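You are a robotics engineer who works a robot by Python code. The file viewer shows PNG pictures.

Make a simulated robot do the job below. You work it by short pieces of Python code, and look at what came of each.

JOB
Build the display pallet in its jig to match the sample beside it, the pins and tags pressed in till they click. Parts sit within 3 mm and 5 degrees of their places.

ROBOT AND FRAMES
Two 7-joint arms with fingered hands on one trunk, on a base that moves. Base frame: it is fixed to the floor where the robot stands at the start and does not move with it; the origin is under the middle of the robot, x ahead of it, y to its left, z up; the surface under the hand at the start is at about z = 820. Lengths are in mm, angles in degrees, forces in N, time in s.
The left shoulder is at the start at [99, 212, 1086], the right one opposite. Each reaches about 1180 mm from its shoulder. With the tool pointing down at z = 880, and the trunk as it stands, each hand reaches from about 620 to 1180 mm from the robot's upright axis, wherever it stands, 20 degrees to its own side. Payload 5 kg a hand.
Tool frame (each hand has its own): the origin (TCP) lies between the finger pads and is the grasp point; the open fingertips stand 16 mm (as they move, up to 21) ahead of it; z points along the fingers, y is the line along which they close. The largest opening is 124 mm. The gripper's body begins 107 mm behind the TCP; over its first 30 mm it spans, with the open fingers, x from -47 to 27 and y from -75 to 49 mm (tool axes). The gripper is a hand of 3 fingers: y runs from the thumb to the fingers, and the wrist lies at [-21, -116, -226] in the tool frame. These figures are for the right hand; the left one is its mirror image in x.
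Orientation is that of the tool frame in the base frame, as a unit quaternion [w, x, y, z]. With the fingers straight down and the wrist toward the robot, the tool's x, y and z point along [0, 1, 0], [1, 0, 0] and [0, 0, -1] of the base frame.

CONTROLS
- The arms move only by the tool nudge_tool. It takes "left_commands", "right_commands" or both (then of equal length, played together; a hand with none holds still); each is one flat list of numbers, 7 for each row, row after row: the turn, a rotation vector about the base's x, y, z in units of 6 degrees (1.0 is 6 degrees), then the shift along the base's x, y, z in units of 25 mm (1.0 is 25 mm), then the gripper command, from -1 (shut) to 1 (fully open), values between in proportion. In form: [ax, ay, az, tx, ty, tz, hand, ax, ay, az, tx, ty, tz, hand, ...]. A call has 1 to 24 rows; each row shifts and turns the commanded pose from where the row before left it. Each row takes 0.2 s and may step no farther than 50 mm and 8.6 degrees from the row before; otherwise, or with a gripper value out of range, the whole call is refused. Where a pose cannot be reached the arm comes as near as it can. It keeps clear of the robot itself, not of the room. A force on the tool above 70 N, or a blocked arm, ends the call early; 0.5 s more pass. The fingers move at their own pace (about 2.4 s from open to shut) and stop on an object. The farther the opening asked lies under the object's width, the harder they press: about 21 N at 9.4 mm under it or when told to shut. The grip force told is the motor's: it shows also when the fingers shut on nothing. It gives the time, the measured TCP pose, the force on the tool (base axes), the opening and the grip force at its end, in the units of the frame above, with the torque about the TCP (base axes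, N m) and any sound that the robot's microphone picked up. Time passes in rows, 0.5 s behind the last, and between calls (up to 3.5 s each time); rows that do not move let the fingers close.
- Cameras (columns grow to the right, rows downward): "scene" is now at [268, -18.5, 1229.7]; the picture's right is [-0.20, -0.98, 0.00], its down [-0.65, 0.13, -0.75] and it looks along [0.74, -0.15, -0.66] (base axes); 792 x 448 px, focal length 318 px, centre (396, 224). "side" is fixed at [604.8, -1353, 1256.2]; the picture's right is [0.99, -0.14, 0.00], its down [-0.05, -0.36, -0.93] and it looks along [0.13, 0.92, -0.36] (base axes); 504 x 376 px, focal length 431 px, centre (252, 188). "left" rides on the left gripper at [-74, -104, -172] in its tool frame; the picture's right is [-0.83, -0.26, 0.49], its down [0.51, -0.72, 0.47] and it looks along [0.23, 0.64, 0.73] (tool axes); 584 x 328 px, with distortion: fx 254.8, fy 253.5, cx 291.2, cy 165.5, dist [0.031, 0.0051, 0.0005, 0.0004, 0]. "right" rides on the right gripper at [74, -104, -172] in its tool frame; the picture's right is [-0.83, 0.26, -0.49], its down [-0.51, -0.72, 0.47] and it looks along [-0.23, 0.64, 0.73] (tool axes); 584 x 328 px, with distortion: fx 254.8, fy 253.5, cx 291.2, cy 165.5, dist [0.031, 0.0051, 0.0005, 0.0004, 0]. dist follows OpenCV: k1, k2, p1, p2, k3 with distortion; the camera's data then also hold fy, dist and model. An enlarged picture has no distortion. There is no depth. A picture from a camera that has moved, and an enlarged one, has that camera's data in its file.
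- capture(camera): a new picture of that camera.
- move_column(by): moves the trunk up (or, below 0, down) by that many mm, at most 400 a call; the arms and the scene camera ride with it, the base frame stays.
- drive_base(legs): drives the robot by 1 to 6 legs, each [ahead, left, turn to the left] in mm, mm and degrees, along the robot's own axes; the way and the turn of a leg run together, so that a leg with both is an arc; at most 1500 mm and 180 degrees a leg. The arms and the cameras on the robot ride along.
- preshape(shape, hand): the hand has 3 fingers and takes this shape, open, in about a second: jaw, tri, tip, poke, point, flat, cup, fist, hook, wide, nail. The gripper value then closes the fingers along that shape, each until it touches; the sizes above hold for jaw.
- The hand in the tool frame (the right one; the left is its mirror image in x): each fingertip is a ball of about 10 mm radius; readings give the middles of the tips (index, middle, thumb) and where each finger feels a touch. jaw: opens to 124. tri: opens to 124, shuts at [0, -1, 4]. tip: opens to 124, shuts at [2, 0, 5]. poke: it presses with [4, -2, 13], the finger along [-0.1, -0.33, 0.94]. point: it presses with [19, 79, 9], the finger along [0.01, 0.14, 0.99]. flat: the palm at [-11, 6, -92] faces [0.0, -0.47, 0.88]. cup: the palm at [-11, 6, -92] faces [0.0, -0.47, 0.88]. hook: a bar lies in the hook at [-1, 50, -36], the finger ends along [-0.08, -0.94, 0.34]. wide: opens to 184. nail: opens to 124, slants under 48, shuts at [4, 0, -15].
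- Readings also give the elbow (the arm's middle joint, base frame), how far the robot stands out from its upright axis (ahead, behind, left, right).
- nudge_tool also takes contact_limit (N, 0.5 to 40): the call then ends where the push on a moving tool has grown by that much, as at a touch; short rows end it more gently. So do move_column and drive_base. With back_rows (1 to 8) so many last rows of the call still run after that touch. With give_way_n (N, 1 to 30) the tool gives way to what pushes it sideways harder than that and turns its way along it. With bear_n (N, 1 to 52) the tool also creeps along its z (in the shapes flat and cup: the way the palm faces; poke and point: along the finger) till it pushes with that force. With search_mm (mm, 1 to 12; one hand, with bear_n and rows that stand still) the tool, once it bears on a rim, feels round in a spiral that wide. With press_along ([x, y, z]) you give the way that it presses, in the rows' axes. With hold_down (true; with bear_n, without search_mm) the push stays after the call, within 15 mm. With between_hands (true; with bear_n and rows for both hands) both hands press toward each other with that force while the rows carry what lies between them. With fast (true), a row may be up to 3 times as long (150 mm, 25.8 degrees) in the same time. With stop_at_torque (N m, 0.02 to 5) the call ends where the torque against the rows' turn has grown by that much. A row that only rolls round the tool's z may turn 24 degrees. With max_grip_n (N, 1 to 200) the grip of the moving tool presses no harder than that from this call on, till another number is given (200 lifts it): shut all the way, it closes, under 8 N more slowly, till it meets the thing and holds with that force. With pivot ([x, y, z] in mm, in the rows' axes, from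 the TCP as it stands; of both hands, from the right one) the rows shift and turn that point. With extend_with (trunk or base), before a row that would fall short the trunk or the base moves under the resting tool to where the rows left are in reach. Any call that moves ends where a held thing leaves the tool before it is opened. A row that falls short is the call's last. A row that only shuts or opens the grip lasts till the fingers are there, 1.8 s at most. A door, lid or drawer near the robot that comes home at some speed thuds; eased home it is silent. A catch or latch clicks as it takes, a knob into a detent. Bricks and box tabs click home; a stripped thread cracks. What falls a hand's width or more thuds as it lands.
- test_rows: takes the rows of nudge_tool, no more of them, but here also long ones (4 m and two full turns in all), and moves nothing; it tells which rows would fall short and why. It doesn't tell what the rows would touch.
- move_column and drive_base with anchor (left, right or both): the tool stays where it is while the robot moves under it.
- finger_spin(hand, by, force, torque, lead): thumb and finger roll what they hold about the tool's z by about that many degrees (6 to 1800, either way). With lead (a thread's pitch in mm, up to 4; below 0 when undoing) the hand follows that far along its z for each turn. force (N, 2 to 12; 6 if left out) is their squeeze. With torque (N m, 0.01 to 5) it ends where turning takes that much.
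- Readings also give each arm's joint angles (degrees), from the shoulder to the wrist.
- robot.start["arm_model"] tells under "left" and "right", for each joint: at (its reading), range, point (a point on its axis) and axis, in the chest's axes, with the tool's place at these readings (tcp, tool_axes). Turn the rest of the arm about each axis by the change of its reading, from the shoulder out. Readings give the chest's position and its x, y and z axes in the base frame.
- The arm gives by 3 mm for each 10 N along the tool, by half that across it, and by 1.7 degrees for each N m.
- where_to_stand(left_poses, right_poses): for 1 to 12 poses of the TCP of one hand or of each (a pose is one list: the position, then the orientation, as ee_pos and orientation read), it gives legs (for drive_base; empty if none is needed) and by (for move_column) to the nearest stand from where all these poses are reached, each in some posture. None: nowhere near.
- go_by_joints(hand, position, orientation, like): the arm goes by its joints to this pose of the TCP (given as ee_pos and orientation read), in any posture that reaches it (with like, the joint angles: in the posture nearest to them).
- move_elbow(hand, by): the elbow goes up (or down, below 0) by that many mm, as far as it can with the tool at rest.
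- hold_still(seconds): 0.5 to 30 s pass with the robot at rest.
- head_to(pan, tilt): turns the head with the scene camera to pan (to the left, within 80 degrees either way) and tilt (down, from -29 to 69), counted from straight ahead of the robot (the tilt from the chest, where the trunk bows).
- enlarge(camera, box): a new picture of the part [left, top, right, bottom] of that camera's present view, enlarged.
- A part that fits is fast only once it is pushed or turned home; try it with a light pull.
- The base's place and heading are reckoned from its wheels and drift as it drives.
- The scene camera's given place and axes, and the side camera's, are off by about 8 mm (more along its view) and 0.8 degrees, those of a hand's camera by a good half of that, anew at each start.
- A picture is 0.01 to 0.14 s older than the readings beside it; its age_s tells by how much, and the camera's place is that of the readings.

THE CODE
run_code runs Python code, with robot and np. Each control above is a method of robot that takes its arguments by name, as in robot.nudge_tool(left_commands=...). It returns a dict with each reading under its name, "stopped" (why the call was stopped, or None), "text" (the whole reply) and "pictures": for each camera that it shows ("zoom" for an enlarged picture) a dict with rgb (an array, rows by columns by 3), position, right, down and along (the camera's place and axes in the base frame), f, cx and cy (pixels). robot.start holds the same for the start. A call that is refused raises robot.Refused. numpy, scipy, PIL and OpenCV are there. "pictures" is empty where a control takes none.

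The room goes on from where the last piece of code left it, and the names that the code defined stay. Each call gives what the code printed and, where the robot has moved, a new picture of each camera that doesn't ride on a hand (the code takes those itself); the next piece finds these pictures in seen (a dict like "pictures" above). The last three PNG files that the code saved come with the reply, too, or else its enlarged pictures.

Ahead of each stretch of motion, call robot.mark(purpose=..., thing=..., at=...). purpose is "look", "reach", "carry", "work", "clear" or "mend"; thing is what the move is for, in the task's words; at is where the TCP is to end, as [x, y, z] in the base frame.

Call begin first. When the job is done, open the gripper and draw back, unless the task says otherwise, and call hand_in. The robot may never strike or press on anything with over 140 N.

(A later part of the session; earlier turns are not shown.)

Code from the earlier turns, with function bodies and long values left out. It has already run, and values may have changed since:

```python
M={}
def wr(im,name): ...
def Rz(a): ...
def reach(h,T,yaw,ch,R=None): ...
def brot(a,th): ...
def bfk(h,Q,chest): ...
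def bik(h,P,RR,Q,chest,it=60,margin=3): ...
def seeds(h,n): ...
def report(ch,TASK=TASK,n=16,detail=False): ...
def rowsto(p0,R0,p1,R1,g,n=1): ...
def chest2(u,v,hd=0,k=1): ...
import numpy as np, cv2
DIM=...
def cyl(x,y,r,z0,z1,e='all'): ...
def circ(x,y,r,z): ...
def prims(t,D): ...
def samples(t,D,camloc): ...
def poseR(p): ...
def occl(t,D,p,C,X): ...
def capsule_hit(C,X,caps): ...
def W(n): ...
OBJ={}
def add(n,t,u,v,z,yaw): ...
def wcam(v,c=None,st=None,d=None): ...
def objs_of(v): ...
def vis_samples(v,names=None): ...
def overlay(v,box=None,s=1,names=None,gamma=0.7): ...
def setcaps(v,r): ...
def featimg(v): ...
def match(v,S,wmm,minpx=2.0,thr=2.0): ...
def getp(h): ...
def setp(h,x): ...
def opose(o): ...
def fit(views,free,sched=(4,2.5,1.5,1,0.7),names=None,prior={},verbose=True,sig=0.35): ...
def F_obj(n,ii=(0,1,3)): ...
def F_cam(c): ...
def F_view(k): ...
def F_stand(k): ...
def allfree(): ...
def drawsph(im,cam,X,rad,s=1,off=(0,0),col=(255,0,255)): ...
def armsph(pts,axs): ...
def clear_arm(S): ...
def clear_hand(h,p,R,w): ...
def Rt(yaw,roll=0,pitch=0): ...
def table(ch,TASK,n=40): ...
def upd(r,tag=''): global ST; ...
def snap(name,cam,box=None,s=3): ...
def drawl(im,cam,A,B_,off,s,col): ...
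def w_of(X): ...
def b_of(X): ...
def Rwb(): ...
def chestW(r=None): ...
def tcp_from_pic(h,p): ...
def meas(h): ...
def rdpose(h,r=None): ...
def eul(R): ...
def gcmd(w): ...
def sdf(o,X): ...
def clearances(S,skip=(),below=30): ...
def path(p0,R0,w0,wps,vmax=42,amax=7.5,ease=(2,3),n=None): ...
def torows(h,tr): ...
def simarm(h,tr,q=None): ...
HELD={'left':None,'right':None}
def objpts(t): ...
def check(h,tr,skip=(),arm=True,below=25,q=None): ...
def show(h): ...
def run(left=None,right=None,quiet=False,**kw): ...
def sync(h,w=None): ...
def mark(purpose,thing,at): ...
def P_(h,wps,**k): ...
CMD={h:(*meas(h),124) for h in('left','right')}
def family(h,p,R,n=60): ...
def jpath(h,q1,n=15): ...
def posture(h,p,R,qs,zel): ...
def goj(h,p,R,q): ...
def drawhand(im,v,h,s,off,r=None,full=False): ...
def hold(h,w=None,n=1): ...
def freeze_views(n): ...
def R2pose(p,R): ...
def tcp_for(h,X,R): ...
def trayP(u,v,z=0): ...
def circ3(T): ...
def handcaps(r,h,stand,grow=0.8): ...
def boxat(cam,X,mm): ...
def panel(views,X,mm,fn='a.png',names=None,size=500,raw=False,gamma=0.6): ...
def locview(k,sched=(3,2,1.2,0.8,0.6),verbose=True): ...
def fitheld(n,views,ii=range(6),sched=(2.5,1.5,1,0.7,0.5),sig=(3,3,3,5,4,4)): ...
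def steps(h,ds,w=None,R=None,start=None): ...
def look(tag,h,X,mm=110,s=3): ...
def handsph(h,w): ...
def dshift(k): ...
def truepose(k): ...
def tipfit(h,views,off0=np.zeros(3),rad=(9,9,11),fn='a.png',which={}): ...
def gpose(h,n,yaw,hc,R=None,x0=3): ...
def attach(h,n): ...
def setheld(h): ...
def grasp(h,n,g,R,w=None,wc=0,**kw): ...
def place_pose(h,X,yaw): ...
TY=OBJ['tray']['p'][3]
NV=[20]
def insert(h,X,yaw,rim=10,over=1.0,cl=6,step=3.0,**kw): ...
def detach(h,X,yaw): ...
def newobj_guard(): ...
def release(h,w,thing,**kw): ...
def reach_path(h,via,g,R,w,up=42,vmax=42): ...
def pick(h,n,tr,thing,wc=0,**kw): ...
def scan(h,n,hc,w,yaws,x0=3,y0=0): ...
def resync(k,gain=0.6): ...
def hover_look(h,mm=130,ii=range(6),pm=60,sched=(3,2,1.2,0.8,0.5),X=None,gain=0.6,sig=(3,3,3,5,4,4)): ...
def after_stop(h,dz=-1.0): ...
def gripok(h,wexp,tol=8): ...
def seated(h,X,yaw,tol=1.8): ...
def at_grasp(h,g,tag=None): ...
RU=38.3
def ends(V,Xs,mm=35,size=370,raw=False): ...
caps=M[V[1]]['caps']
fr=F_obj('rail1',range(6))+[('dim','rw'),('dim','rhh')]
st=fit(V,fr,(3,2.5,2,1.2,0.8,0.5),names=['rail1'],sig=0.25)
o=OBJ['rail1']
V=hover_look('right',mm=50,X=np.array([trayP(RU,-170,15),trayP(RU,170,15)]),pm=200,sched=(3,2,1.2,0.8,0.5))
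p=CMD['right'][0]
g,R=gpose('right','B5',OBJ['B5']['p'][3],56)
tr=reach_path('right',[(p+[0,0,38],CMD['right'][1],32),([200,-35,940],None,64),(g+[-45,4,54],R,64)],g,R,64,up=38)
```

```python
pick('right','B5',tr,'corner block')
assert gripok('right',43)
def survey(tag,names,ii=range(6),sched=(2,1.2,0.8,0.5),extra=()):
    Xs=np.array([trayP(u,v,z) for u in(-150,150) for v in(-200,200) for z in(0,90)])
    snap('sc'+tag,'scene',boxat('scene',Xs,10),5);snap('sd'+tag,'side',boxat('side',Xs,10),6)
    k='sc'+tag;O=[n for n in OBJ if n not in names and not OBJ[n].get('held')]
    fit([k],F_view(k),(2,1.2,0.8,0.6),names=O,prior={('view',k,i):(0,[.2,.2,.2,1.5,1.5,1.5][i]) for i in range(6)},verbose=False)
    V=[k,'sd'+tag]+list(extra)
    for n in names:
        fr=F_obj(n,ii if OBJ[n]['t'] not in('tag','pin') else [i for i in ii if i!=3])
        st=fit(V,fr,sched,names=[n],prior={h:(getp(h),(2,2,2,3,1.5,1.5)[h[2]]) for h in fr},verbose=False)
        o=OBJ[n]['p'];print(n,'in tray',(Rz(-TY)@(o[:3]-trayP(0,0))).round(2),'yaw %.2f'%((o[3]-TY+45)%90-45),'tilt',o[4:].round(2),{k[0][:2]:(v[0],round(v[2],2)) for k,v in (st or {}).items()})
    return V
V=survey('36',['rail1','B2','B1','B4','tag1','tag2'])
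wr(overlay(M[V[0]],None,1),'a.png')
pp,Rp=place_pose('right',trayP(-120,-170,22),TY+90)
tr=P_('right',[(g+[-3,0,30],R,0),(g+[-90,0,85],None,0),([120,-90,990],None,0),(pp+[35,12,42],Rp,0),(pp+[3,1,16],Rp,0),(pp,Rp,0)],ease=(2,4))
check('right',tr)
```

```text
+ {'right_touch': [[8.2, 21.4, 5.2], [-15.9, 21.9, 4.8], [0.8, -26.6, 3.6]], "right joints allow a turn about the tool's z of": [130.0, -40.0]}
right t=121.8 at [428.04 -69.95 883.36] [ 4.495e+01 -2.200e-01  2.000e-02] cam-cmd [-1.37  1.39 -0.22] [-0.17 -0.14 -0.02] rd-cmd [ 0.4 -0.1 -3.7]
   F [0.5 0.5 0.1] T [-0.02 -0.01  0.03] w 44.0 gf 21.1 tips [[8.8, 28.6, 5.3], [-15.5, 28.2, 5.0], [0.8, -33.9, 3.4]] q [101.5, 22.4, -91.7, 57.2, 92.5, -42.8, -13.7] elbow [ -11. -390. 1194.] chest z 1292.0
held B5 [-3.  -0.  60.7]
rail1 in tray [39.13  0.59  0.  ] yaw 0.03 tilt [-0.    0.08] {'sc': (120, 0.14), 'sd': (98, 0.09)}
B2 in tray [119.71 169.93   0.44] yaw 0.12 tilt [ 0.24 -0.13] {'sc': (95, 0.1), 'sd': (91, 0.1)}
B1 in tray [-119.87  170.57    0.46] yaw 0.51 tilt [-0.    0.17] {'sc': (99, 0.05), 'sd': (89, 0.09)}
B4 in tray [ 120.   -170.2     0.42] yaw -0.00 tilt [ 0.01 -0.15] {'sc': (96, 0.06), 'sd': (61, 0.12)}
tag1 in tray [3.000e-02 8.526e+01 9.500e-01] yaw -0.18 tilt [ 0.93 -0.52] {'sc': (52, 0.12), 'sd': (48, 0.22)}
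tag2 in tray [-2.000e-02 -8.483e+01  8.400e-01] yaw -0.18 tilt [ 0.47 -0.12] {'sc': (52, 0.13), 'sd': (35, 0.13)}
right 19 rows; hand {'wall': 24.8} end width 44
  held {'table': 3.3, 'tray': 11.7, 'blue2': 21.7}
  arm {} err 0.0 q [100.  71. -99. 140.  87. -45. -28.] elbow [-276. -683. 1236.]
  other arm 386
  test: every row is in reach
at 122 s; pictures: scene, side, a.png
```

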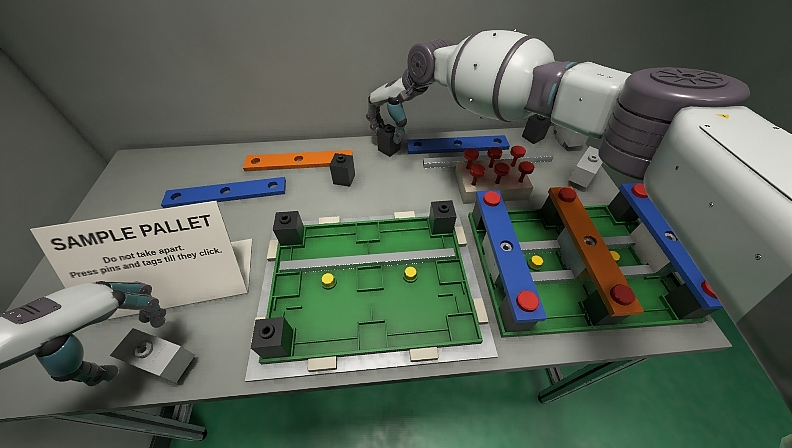

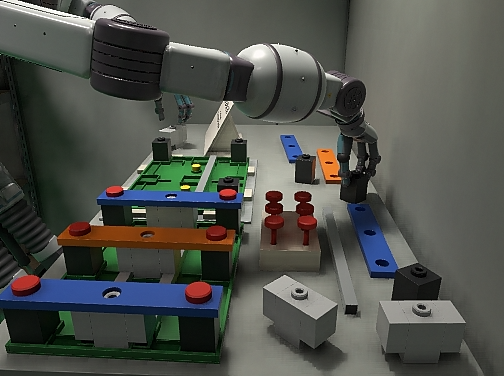

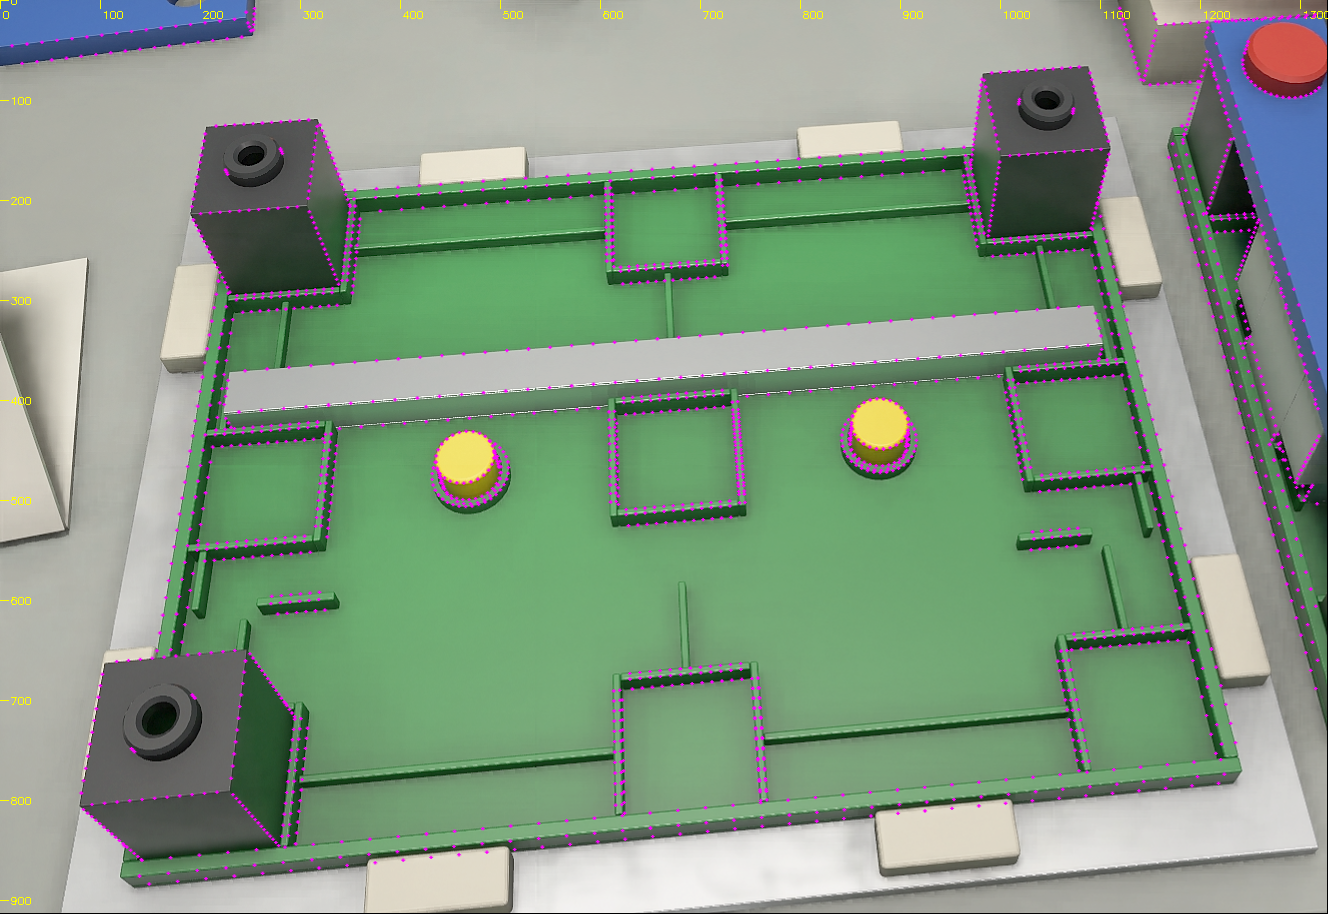

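```python
mark('carry','corner block',pp-[0,0,22])
run(right=tr)
V=hover_look('right');print('target',trayP(-120,-170).round(2),TY+90)
```

```text
+ {'right_touch': [[8.3, 22.2, 4.9], [-14.4, 21.9, 5.3], [0.2, -26.2, 3.3]], "right joints allow a turn about the tool's z of": [10.0, -200.0]}
right t=126.2 at [-121.52 -171.32  915.68] [89.76 -0.13 -0.17] cam-cmd [-0.4   0.39 -1.58] [ 0.17 -0.13 -0.42] rd-cmd [-0.3 -1.1 -3.8]
   F [ 0.3 -0.6 -1.7] T [-0.    0.02 -0.01] w 41.0 gf 21.1 tips [[8.8, 28.6, 5.3], [-14.7, 29.0, 4.4], [-0.5, -33.2, 3.0]] q [100.7, 71.5, -100.7, 139.4, 86.8, -44.3, -27.9] elbow [-280. -684. 1239.] chest z 1292.1
r36 [ 0.01  0.07 -0.    0.37  1.96 -0.35] world shift [ 1.22 -1.55 -0.49] {'tray': (383, 0.21), 'B1': (90, 0.14), 'B4': (42, 0.09), 'G1': (111, 0.2), 'rail1': (21, 0.29)}
true-cmd [ 1.   -1.06 -1.93] [ 0.21 -0.17 -0.44]
obj B5 -117.15(0.14) -173.87(0.20) 855.61(0.18) 90.02(0.19) 0.38(0.15) -0.13(0.23)
{'r36': (76, 79, 0.08), 'sc36': (73, 73, 0.16), 'sd36': (49, 51, 0.12)}
in hand [-2.81 -1.29 59.72]
target [-118.13 -171.7   834.56] 90.1760884306232
at 126 s; pictures: scene, side, a.png
```

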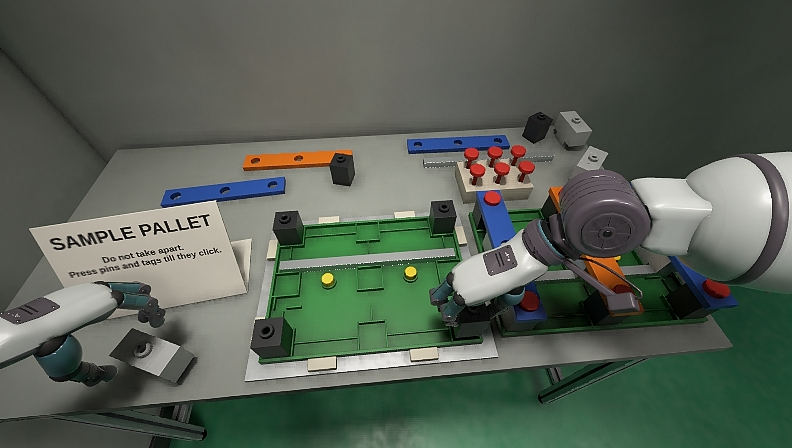

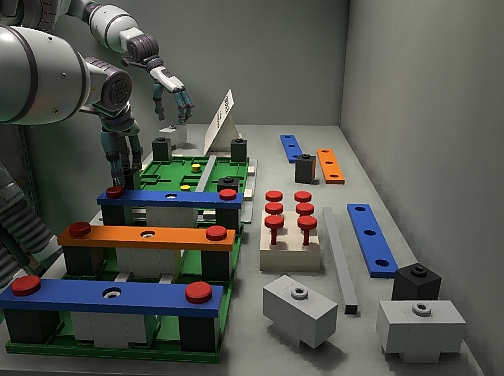

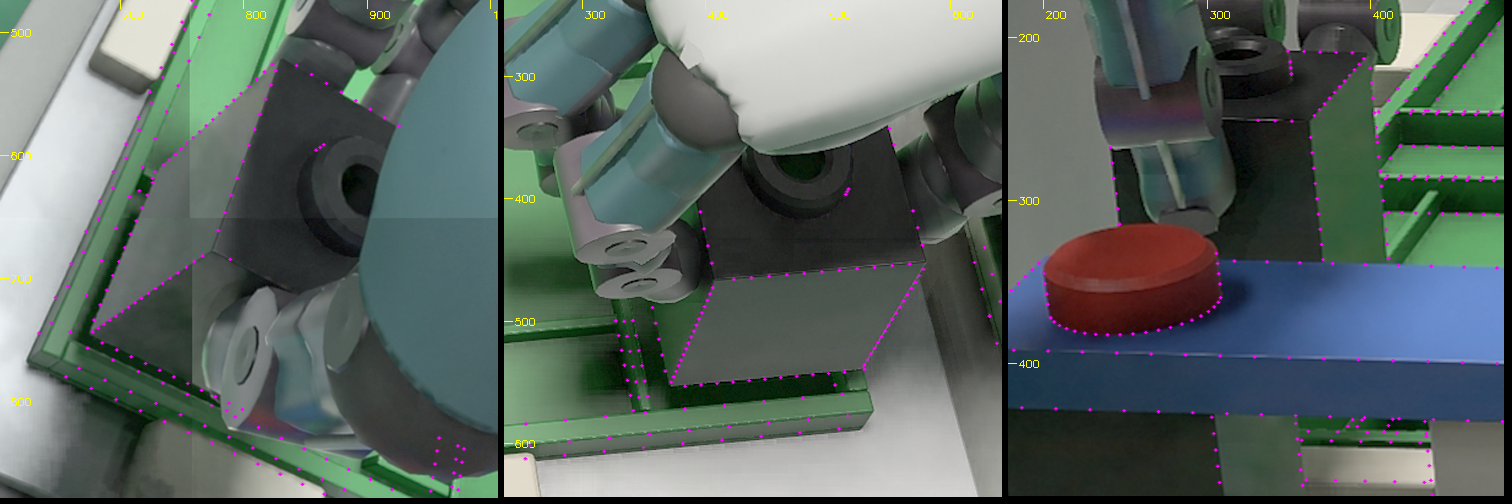

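```python
def setblock(h,X,yaw,w,thing,**k):
    r=insert(h,X,yaw,over=0.5,**k)
    assert seated(h,X,yaw)
    if r['stopped']: after_stop(h)
    detach(h,X,yaw);release(h,w,thing)
setblock('right',trayP(-120,-170),TY+90,60,'corner block')
print(OBJ['rail2']['p'])
def hs_clear(h,g,R,w,skip=()):
    s=handsph(h,w);return clearances(np.concatenate([np.c_[s[:,:3]@R.T+g+[0,0,dz],s[:,3]] for dz in(0,10,20,30,45,60)]),skip,20)
gc,R=gpose('right','rail2',OBJ['rail2']['p'][3],15,x0=2)
for dv in(0,110,125,135,145): print(dv,hs_clear('right',gc+[0,dv,0],R,36))
for dv in(-85,-95,-105): print(dv,hs_clear('right',gc+[0,dv,0],R,36))
```

```text
+ {'right_touch': [[8.6, 21.5, 4.9], [-14.8, 22.7, 5.5], [0.2, -25.2, 3.5]], "right joints allow a turn about the tool's z of": [20.0, -200.0]}
right t=127.9 at [-122.24 -170.26  895.05] [89.8 -0.5 -0.1] cam-cmd [-0.73  0.23  1.31] [ 0.02  0.05 -0.1 ] rd-cmd [ 0.6 -0.7 -0.5]
   F [-0.6  0.6  2.7] T [ 0.02  0.01 -0.01] w 40.1 gf 20.6 tips [[8.8, 28.6, 5.3], [-14.7, 29.0, 4.4], [-0.1, -34.2, 3.9]] q [98.6, 70.8, -101.5, 138.7, 83.6, -42.7, -27.6] elbow [-277. -682. 1228.] chest z 1292.1
height over seat by camera pose 0.8, by reading 1.1
  + {'left_mean force': [-0.07, 0.12, 0.06], 'right_mean force': [-0.37, 0.42, 0.95], "right joints allow a turn about the tool's z of": [20.0, -200.0]}
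[ 3.52494164e+02 -3.50218792e+02  8.22879580e+02 -4.50384220e-01
  0.00000000e+00  0.00000000e+00]
0 {'pFM': -18.1, 'holder': -12.8, 'table': 4.4, 'rail2': 7.7, 'pFR': 8.8, 'blue2': 11.4}
110 {'holder': -8.3, 'pFL': -0.5, 'table': 4.4, 'rail2': 6.8, 'blue2': 12.4}
125 {'table': 4.4, 'holder': 6.6, 'rail2': 6.7, 'blue2': 12.5, 'pFL': 13.6}
135 {'table': 4.4, 'rail2': 6.6, 'blue2': 12.6, 'holder': 16.6}
145 {'table': 4.4, 'rail2': 6.6, 'blue2': 12.7}
-85 {'holder': 1.4, 'pFR': 3.1, 'table': 4.4, 'rail2': 7.0, 'blue2': 10.9}
-95 {'table': 4.4, 'rail2': 7.0, 'holder': 11.4, 'blue2': 11.9, 'pFR': 12.5}
-105 {'table': 4.4, 'rail2': 6.9, 'blue2': 15.8}
at 129 s; pictures: scene, side
```

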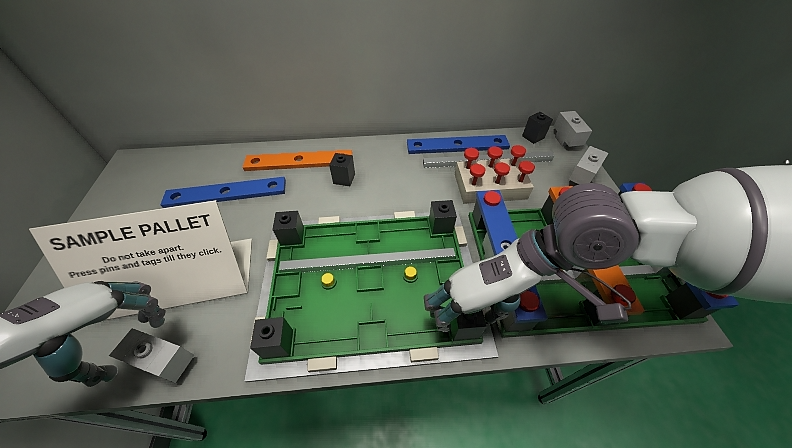

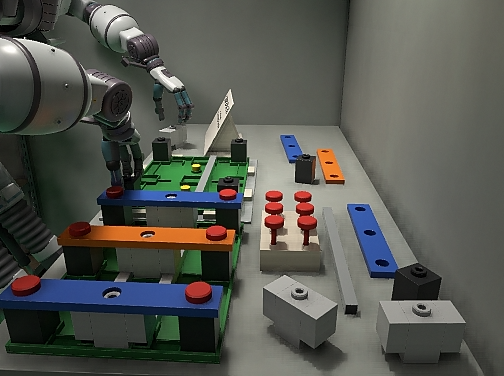

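```python
ax=Rz(OBJ['rail2']['p'][3])@[0,1,0]
g=gc+135*ax;p=CMD['right'][0]
tr=reach_path('right',[(p+[0,0,38],CMD['right'][1],60),([10,-175,965],None,36),([200,-190,955],None,36),(g+[-25,2,75],R,36)],g,R,36,up=40)
check('right',tr)
mark('reach','rail',g);run(right=tr)
k=at_grasp('right',g);wr(overlay(M[k],None,0.8),'a.png')
```

```text
right 21 rows; hand {'B5': 4.2, 'table': 4.4, 'rail2': 7.7, 'blue2': 12.0, 'holder': 16.7, 'sP1': 17.3, 'sN1': 22.3, 'pFL': 23.5} end width 36
  arm {} err 0.1 q [ 98.  40. -93.  85.  46. -54.  61.] elbow [ -82. -520. 1179.]
  other arm 421
  test: every row is in reach
  + {"right joints allow a turn about the tool's z of": [140.0, -120.0]}
right t=133.9 at [ 352.91 -212.37  842.43] [-0.31  0.07  0.11] cam-cmd [-0.66  0.85 -0.15] [0.07 0.11 0.14] rd-cmd [ 0.6 -1.4 -3.6]
   F [ 0.3 -0.3 -1.1] T [ 0.01 -0.05 -0.02] w 37.3 gf 0.0 tips [[9.0, 26.9, 5.1], [-15.3, 28.0, 5.2], [-0.7, -28.7, 3.1]] q [96.7, 39.8, -92.1, 84.5, 46.0, -53.9, 60.9] elbow [ -84. -519. 1173.] chest z 1292.7
r37 [ 0.16 -0.06  0.01  0.54  0.63  0.68] world shift [ 0.11 -0.93 -0.53] {'blue2': (72, 0.05), 'rail2': (56, 0.17), 'holder': (31, 0.11)}
true-cmd [-0.13  0.36 -0.6 ] [0.16 0.01 0.24]
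true - grasp [-0.13  0.36 -0.6 ]
at 134 s; pictures: scene, side, a.png
```

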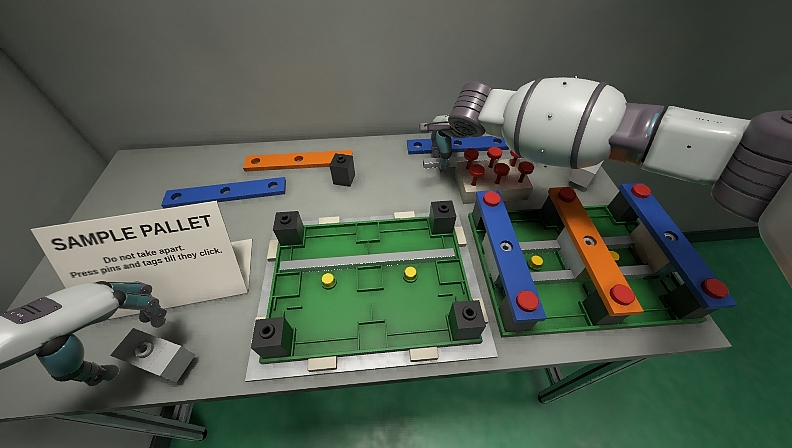

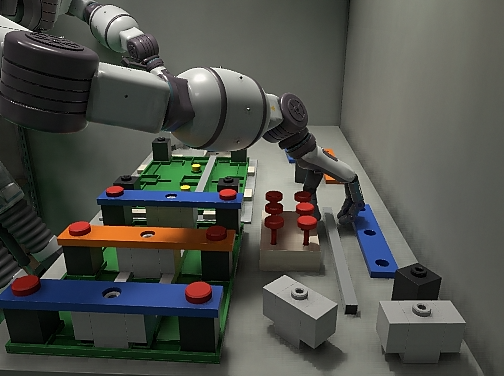

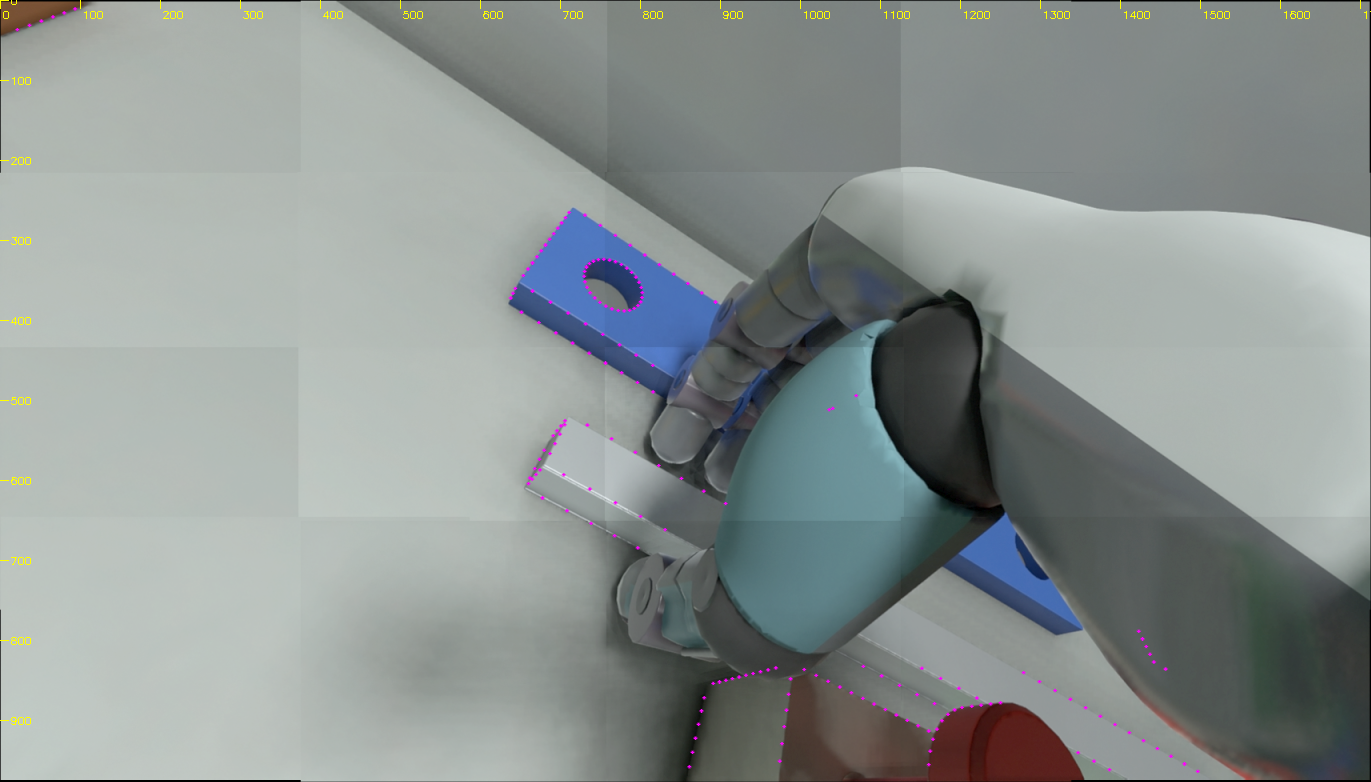

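```python
mark('work','rail',g+135*ax)
p,R0,_=CMD['right'];freeze_views('rail2')
r=run(right=hold('right',0),max_grip_n=14)
assert gripok('right',16)
tr=P_('right',[(p+135*ax,R0,0)],vmax=26,ease=(2,2));tr+=[(tr[-1][0],R0,36)]
run(right=tr)
OBJ['rail2']['p'][:3]+=135*ax
X=OBJ['rail2']['p'][:3]+[[0,-185,10],[0,185,10]]
NV[0]+=1;V=look(str(NV[0]),'right',X,40);OBJ['rail2']['held']=True;locview(V[0]);locview(V[1]);OBJ['rail2']['held']=False;resync(V[0])
fitheld('rail2',V,(0,1,3),(5,3,2,1.2,0.8))
wr(ends(V,X,40,400),'a.png')
```

```text
+ {'left_mean force': [-0.12, 0.0, 0.08], 'right_mean force': [0.34, -0.13, 0.5], 'right_touch': [[8.4, 8.0, 4.3], [-15.4, 8.4, 5.2], [0.0, -12.6, 3.6]], "right joints allow a turn about the tool's z of": [140.0, -120.0]}
right t=135.4 at [ 353.15 -212.1   842.77] [-0.29  0.04  0.05] cam-cmd [-0.31  0.84  0.67] [-0.08  0.04 -0.04] rd-cmd [ 0.9 -1.5 -2.8]
   F [-1.1  0.3  1.4] T [-0.03 -0.01  0.04] w 16.3 gf 13.8 tips [[7.9, 17.5, 4.1], [-14.7, 16.5, 4.5], [0.2, -21.0, 3.6]] q [96.7, 39.8, -92.1, 84.5, 45.9, -53.9, 60.9] elbow [ -84. -519. 1173.] chest z 1292.7
  + {"right joints allow a turn about the tool's z of": [120.0, -120.0]}
right t=138.3 at [353.27 -77.76 844.39] [-0.34  0.13  0.03] cam-cmd [-1.26  0.18  2.29] [ 0.01  0.02 -0.08] rd-cmd [-1.6 -1.5 -0.9]
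   F [-1.   0.3 -0.7] T [-0.02  0.03  0.03] w 35.5 gf 0.1 tips [[9.6, 26.9, 5.1], [-16.3, 28.4, 4.7], [0.5, -29.3, 3.2]] q [97.2, 28.2, -92.3, 82.1, 42.5, -60.5, 68.5] elbow [ -34. -436. 1163.] chest z 1291.1
r38 [ 0.02  0.   -0.   -0.19  0.42  0.83] world shift [ 0.18 -0.25 -0.9 ] {'B3': (95, 0.16), 'orange': (85, 0.11)}
sc38 [-0.    0.    0.01  0.08 -0.28 -0.31] world shift [ 0.02 -0.08  0.42] {'blue2': (22, 0.04), 'pNL': (43, 0.09), 'pNM': (29, 0.08), 'holder': (90, 0.09), 'sP1': (22, 0.08)}
true-cmd [-1.02 -0.06  1.42] [ 0.01  0.01 -0.07]
obj rail2 348.63(0.08) -214.96(0.16) -1.40(0.04)
{'r38': (68, 68, 0.14), 'sc38': (68, 68, 0.28), 'sd38': (134, 144, 0.14)}
at 138 s; pictures: scene, side, a.png
```

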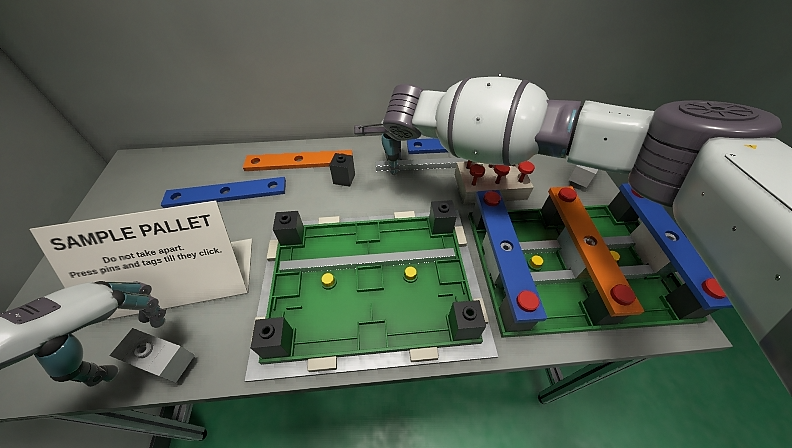

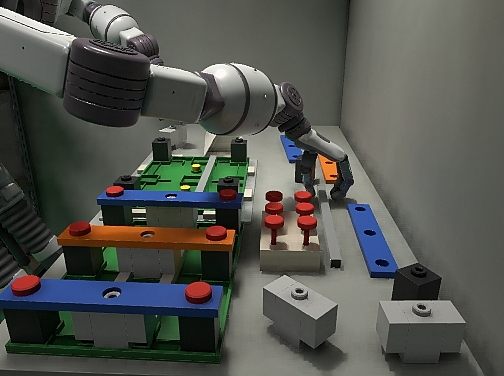

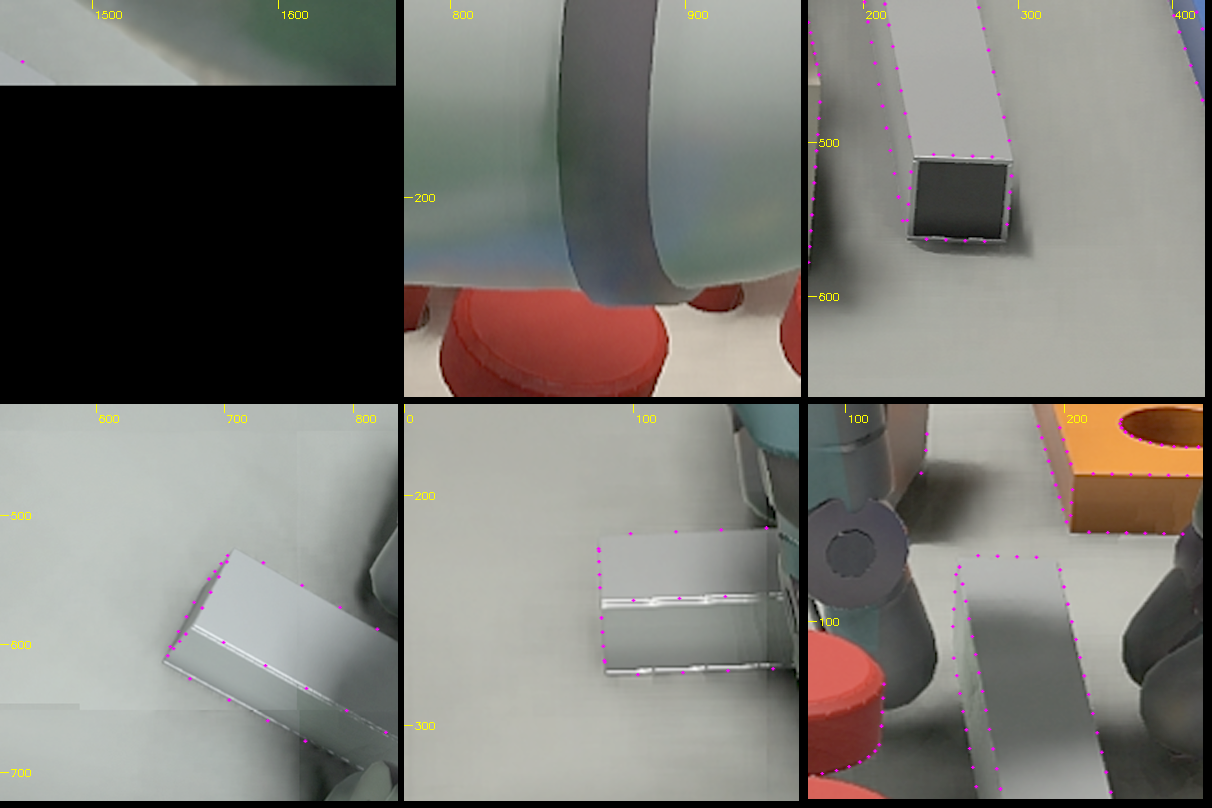

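```python
g,R=gpose('right','rail2',OBJ['rail2']['p'][3],15.2,x0=2)
tr=P_('right',[(g,R,36)],vmax=30,ease=(1.5,3))
check('right',tr,arm=False)
pick('right','rail2',tr,'rail',max_grip_n=200)
assert gripok('right',16)
pp,Rp=place_pose('right',trayP(-RU,0,10+14),TY)
tr=P_('right',[(g+[1,2,35],R,0),(g+[-4,30,120],None,0),([250,-70,985],None,0),([90,-2,972],Rp,0),(pp+[12,0,72],Rp,0),(pp+[0,0,25],Rp,0),(pp,Rp,0)],ease=(2,3.5),vmax=38)
check('right',tr)
```

```text
right 7 rows; hand {'table': 4.6, 'rail2': 5.8, 'blue2': 13.8, 'holder': 17.6, 'pFL': 23.4} end width 36
  test: every row is in reach
  + {'right_touch': [[8.6, 9.1, 5.2], [-14.6, 9.3, 3.9], [-0.3, -11.5, 2.8]], "right joints allow a turn about the tool's z of": [140.0, -130.0]}
right t=141.5 at [ 349.05 -213.92  844.12] [-1.25 -0.16 -0.05] cam-cmd [ 0.38 -0.97  1.34] [-0.17 -0.05  0.15] rd-cmd [-0.5 -1.7 -1.3]
   F [-1.  -0.6 -0.3] T [-0.   -0.03 -0.02] w 17.2 gf 20.7 tips [[9.3, 15.7, 5.0], [-14.8, 17.3, 4.8], [0.3, -19.2, 2.7]] q [97.1, 40.2, -92.5, 85.7, 45.1, -55.0, 62.8] elbow [ -86. -521. 1177.] chest z 1291.9
held rail2 [-2.   0.  19.9]
right 20 rows; hand {'table': 7.7, 'holder': 17.7, 'tray': 19.8, 'blue2': 23.2, 'pFL': 24.0} end width 17
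  held {'table': 3.1, 'tray': 14.0, 'tag1': 17.1, 'tag2': 17.2, 'holder': 21.6}
  arm {} err 0.0 q [  95.   30. -102.  135.   29.  -98.  106.] elbow [ -51. -450. 1145.]
  other arm 296
  test: every row is in reach
at 141 s; pictures: scene, side
```

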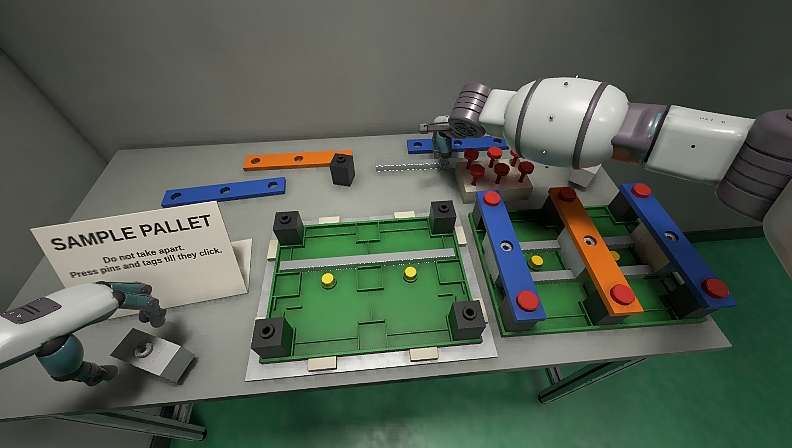

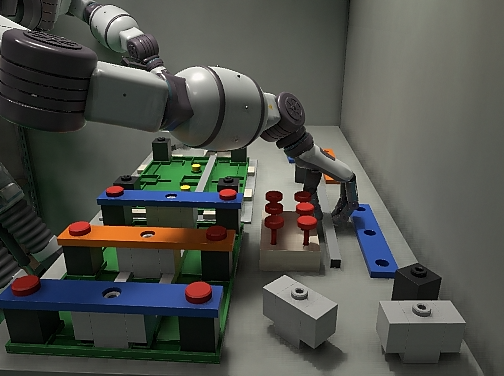

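```python
mark('carry','rail',pp-[0,0,22])
run(right=tr)
V=hover_look('right',mm=50,X=np.array([trayP(-RU,-170,30),trayP(-RU,170,30)]),pm=200,sched=(6,4,3,2,1.2,0.8,0.5));print('target',trayP(-RU,0).round(2),TY)
wr(ends(V,[trayP(-RU,175,25),trayP(-RU,0,25),trayP(-RU,-175,25)],35,400),'a.png')
```

```text
+ {'right_touch': [[7.8, 8.0, 4.1], [-15.5, 9.3, 4.0], [-0.1, -10.7, 3.4]], "right joints allow a turn about the tool's z of": [60.0, -90.0]}
right t=146.0 at [-36.53   4.12 878.91] [-0.03 -0.19 -0.09] cam-cmd [0.42 3.57 0.46] [-0.19 -0.09 -0.2 ] rd-cmd [-0.3  1.4 -2.3]
   F [ 1.  -0.4 -2.6] T [-0.03 -0.03 -0.01] w 15.5 gf 20.8 tips [[7.8, 15.6, 4.2], [-15.8, 15.9, 5.1], [0.2, -17.9, 3.0]] q [94.8, 29.7, -102.3, 135.0, 28.3, -98.1, 106.4] elbow [ -50. -449. 1145.] chest z 1293.5
r39 [ 0.05 -0.01  0.04  1.    1.06  0.28] world shift [-0.32 -1.43 -0.21] {'tray': (424, 0.14), 'B2': (44, 0.08), 'B3': (96, 0.08), 'rail1': (57, 0.06), 'tag1': (31, 0.12)}
true-cmd [0.24 2.29 0.27] [-0.14 -0.14 -0.2 ]
obj rail2 -36.55(0.14) 1.50(0.27) 857.32(0.13) -0.93(0.05) 0.59(0.08) 0.27(0.48)
{'r39': (99, 100, 0.08), 'sc39': (23, 23, 0.15), 'sd39': (60, 61, 0.07)}
in hand [-1.29  0.12 21.41]
target [-36.95  -1.45 834.56] 0.17608843062319543
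at 146 s; pictures: scene, side, a.png
```

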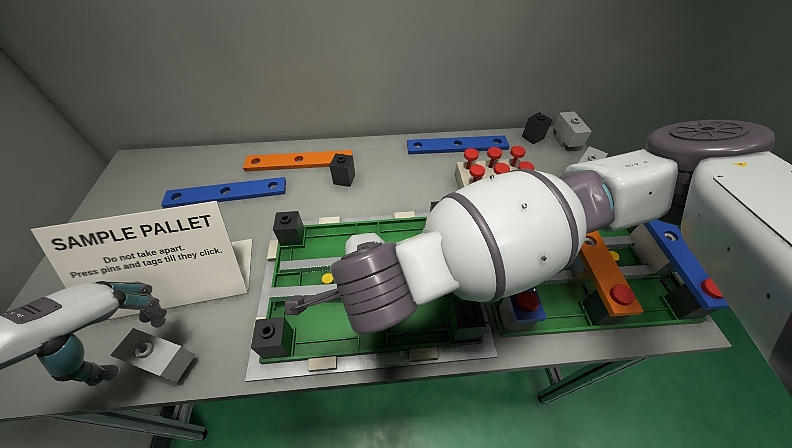

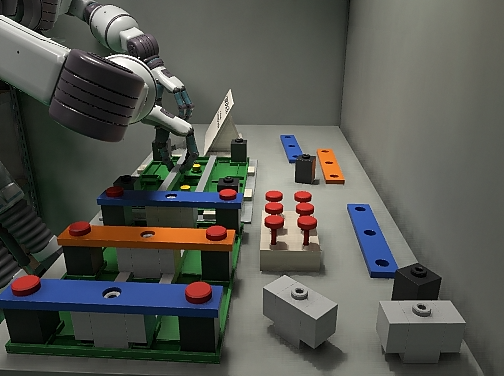

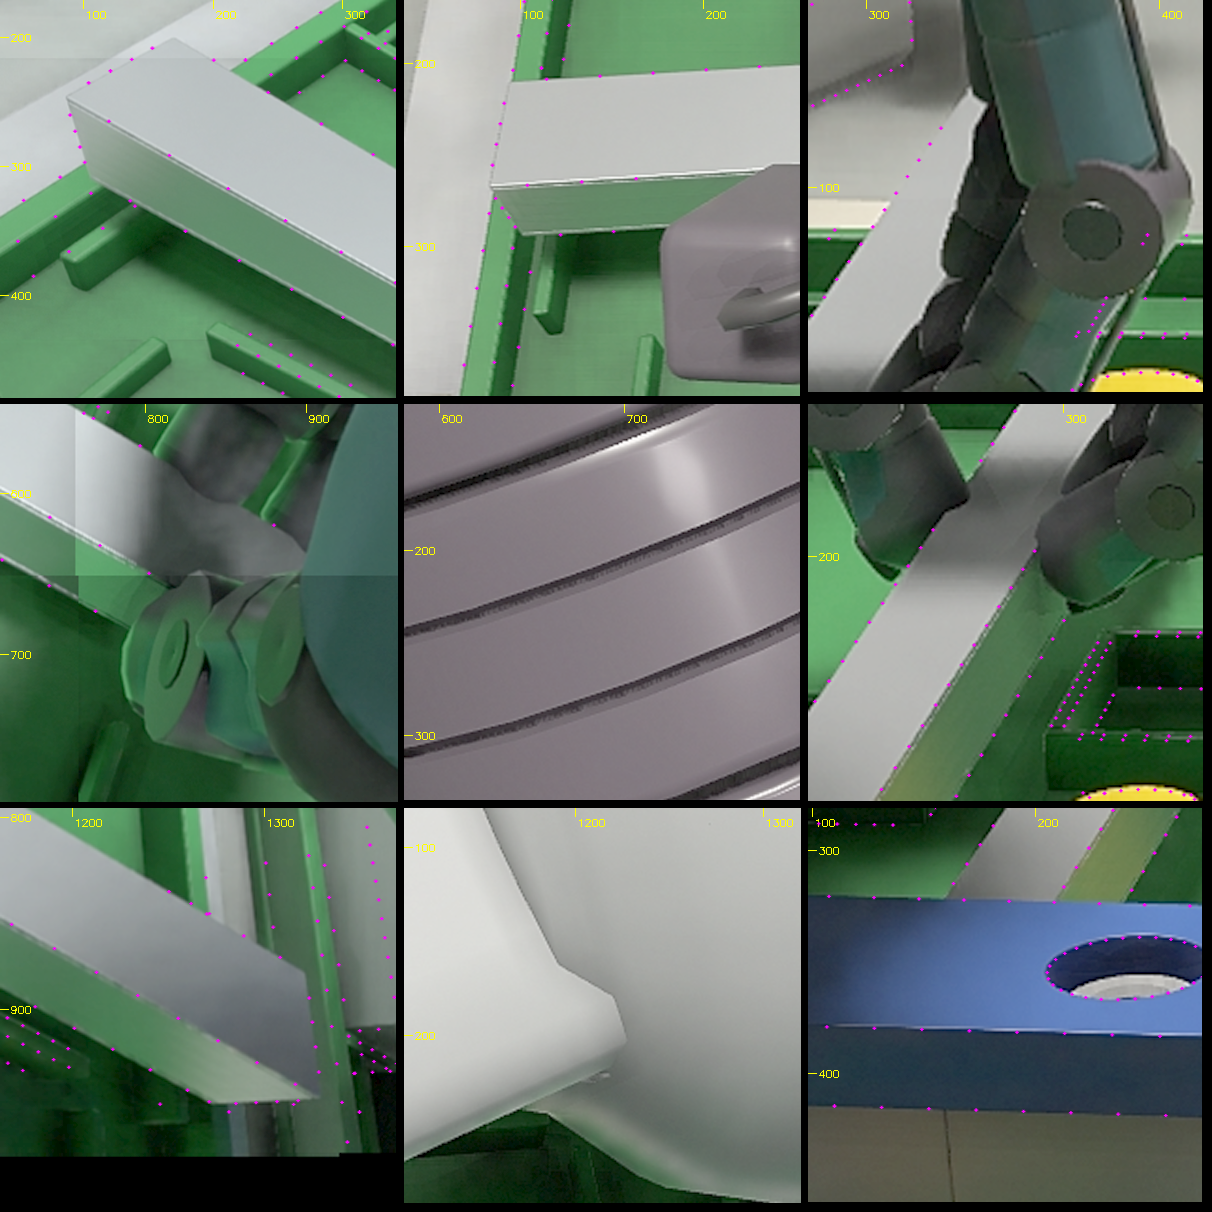

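```python
r=insert('right',trayP(-RU,0,1.5),TY,rim=9.5,over=0,cl=5,step=2)
V=hover_look('right',mm=50,X=np.array([trayP(-RU,-170,15),trayP(-RU,170,15)]),pm=200,sched=(3,2,1.2,0.8,0.5));print('target',trayP(-RU,0).round(2),TY)
wr(ends(V,[trayP(-RU,175,12),trayP(-RU,0,12),trayP(-RU,-175,12)],35,400),'a.png')
```

```text
+ {'right_touch': [[8.2, 9.2, 3.8], [-14.9, 9.6, 3.8], [0.5, -10.8, 2.7]], "right joints allow a turn about the tool's z of": [60.0, -90.0]}
right t=148.1 at [-3.6380e+01  6.4000e-01  8.5835e+02] [ 1.06 -0.58 -0.32] cam-cmd [0.87 0.53 0.9 ] [ 0.15  0.08 -0.02] rd-cmd [ 0.3 -2.1 -1.8]
   F [ 0.3 -0.7 -3. ] T [-0.02  0.01  0.01] w 15.5 gf 21.6 tips [[7.8, 15.6, 4.2], [-15.8, 15.9, 5.1], [0.2, -17.9, 3.0]] q [93.4, 30.2, -104.0, 134.0, 25.5, -96.5, 105.3] elbow [ -54. -449. 1134.] chest z 1293.4
height over seat by camera pose 0.9, by reading 0.3
r40 [0.01 0.05 0.01 0.83 0.85 0.17] world shift [-0.27 -1.17 -0.1 ] {'tray': (499, 0.12), 'B2': (24, 0.1), 'B3': (82, 0.09), 'rail1': (57, 0.05), 'tag1': (47, 0.12)}
true-cmd [ 0.68 -0.75  0.9 ] [ 0.12  0.04 -0.04]
obj rail2 -36.33(0.15) -2.35(0.23) 837.09(0.13) 0.20(0.05) 0.21(0.08) -0.11(0.51)
{'r40': (93, 93, 0.09), 'sc40': (27, 27, 0.14), 'sd40': (45, 45, 0.05)}
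in hand [-1.48  0.08 21.27]
target [-36.95  -1.45 834.56] 0.17608843062319543
at 148 s; pictures: scene, side, a.png
```

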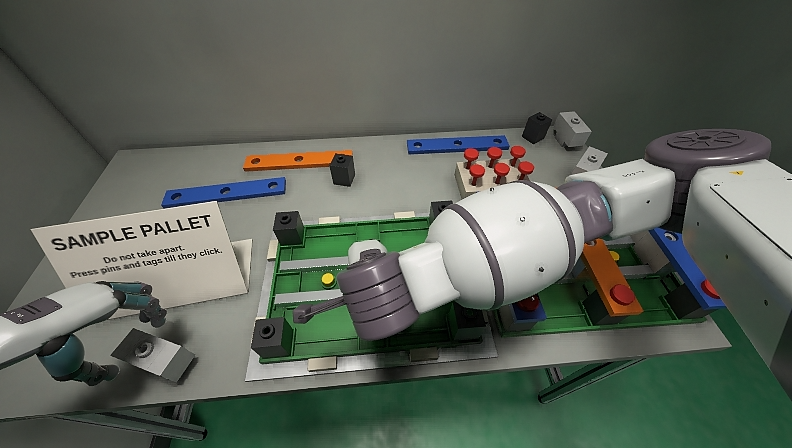

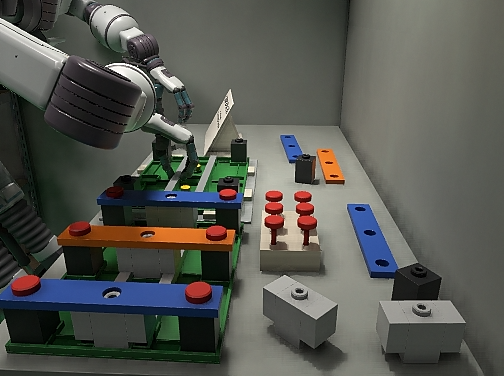

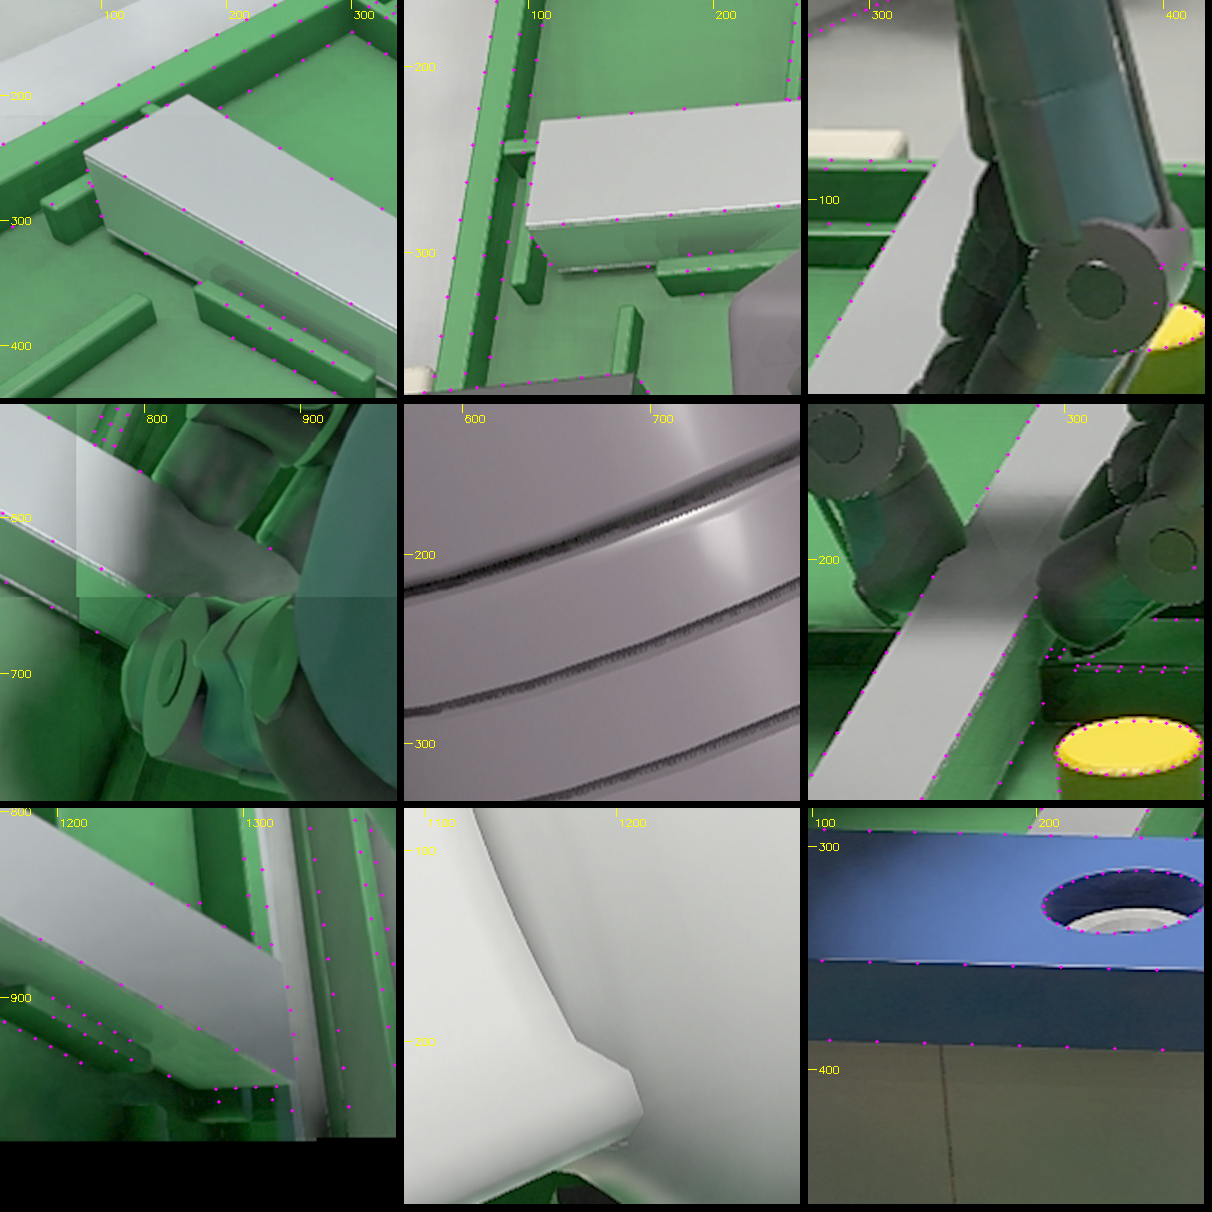

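```python
detach('right',trayP(-RU,0),TY)
release('right',32,'rail')
p=CMD['right'][0];gG3,RG3=gpose('right','G3',OBJ['G3']['p'][3],54,x0=2.5);gG3=gG3+[-1.5,0,0]
trR=P_('right',[(p+[0,0,40],CMD['right'][1],32),([10,-60,965],None,114),([200,-380,1000],None,114),(gG3+[-40,25,85],RG3,114),(gG3+[0,0,50],RG3,114)],ease=(2,3.5))
check('right',trR);print(hs_clear('right',gG3,RG3,114))
gG1,RG1=gpose('left','G1',OBJ['G1']['p'][3]-90,56,x0=2.5)
NV[0]+=1;k='l%d'%NV[0];snap(k,'left',None,3);locview(k);resync(k,0.8)
trL=P_('left',[(gG1,RG1,64)],vmax=16,ease=(1.5,2.5));check('left',trL)
```

```text
+ {'left_mean force': [-0.01, 0.14, -0.14], 'right_mean force': [0.05, 0.0, -0.55], "right joints allow a turn about the tool's z of": [60.0, -90.0]}
right 24 rows; hand {'wall': 5.8, 'rail2': 5.8, 'tray': 6.7, 'table': 23.0, 'rail1': 24.5} end width 114
  arm {} err 0.1 q [103.  49. -88.  46.  95. -44.  -9.] elbow [-123. -579. 1226.]
  other arm 295
  test: every row is in reach
{'G3': 5.3, 'wall': 5.8}
l41 [-0.04 -0.04  0.02  0.15  0.97 -0.52] world shift [-0.89  0.65 -0.14] {'tray': (403, 0.21), 'B1': (96, 0.11), 'B2': (96, 0.2), 'B3': (46, 0.34), 'G1': (102, 0.1), 'orange': (96, 0.4), 'rail1': (50, 0.3), 'rail2': (52, 0.37), 'tag1': (45, 0.43)}
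true-cmd [-0.08  0.33 -1.05] [ 0.34  0.02 -0.08]
left 5 rows; hand {'G1': 7.8} end width 64
  arm {} err 0.0 q [  92.  106. -104.  140.   47.  -30.   30.] elbow [-553.  652. 1312.]
  other arm 240
  test: every row is in reach
at 150 s; pictures: scene, side, 1081_zoom.png, 1082_zoom.png, 1083_zoom.png
```

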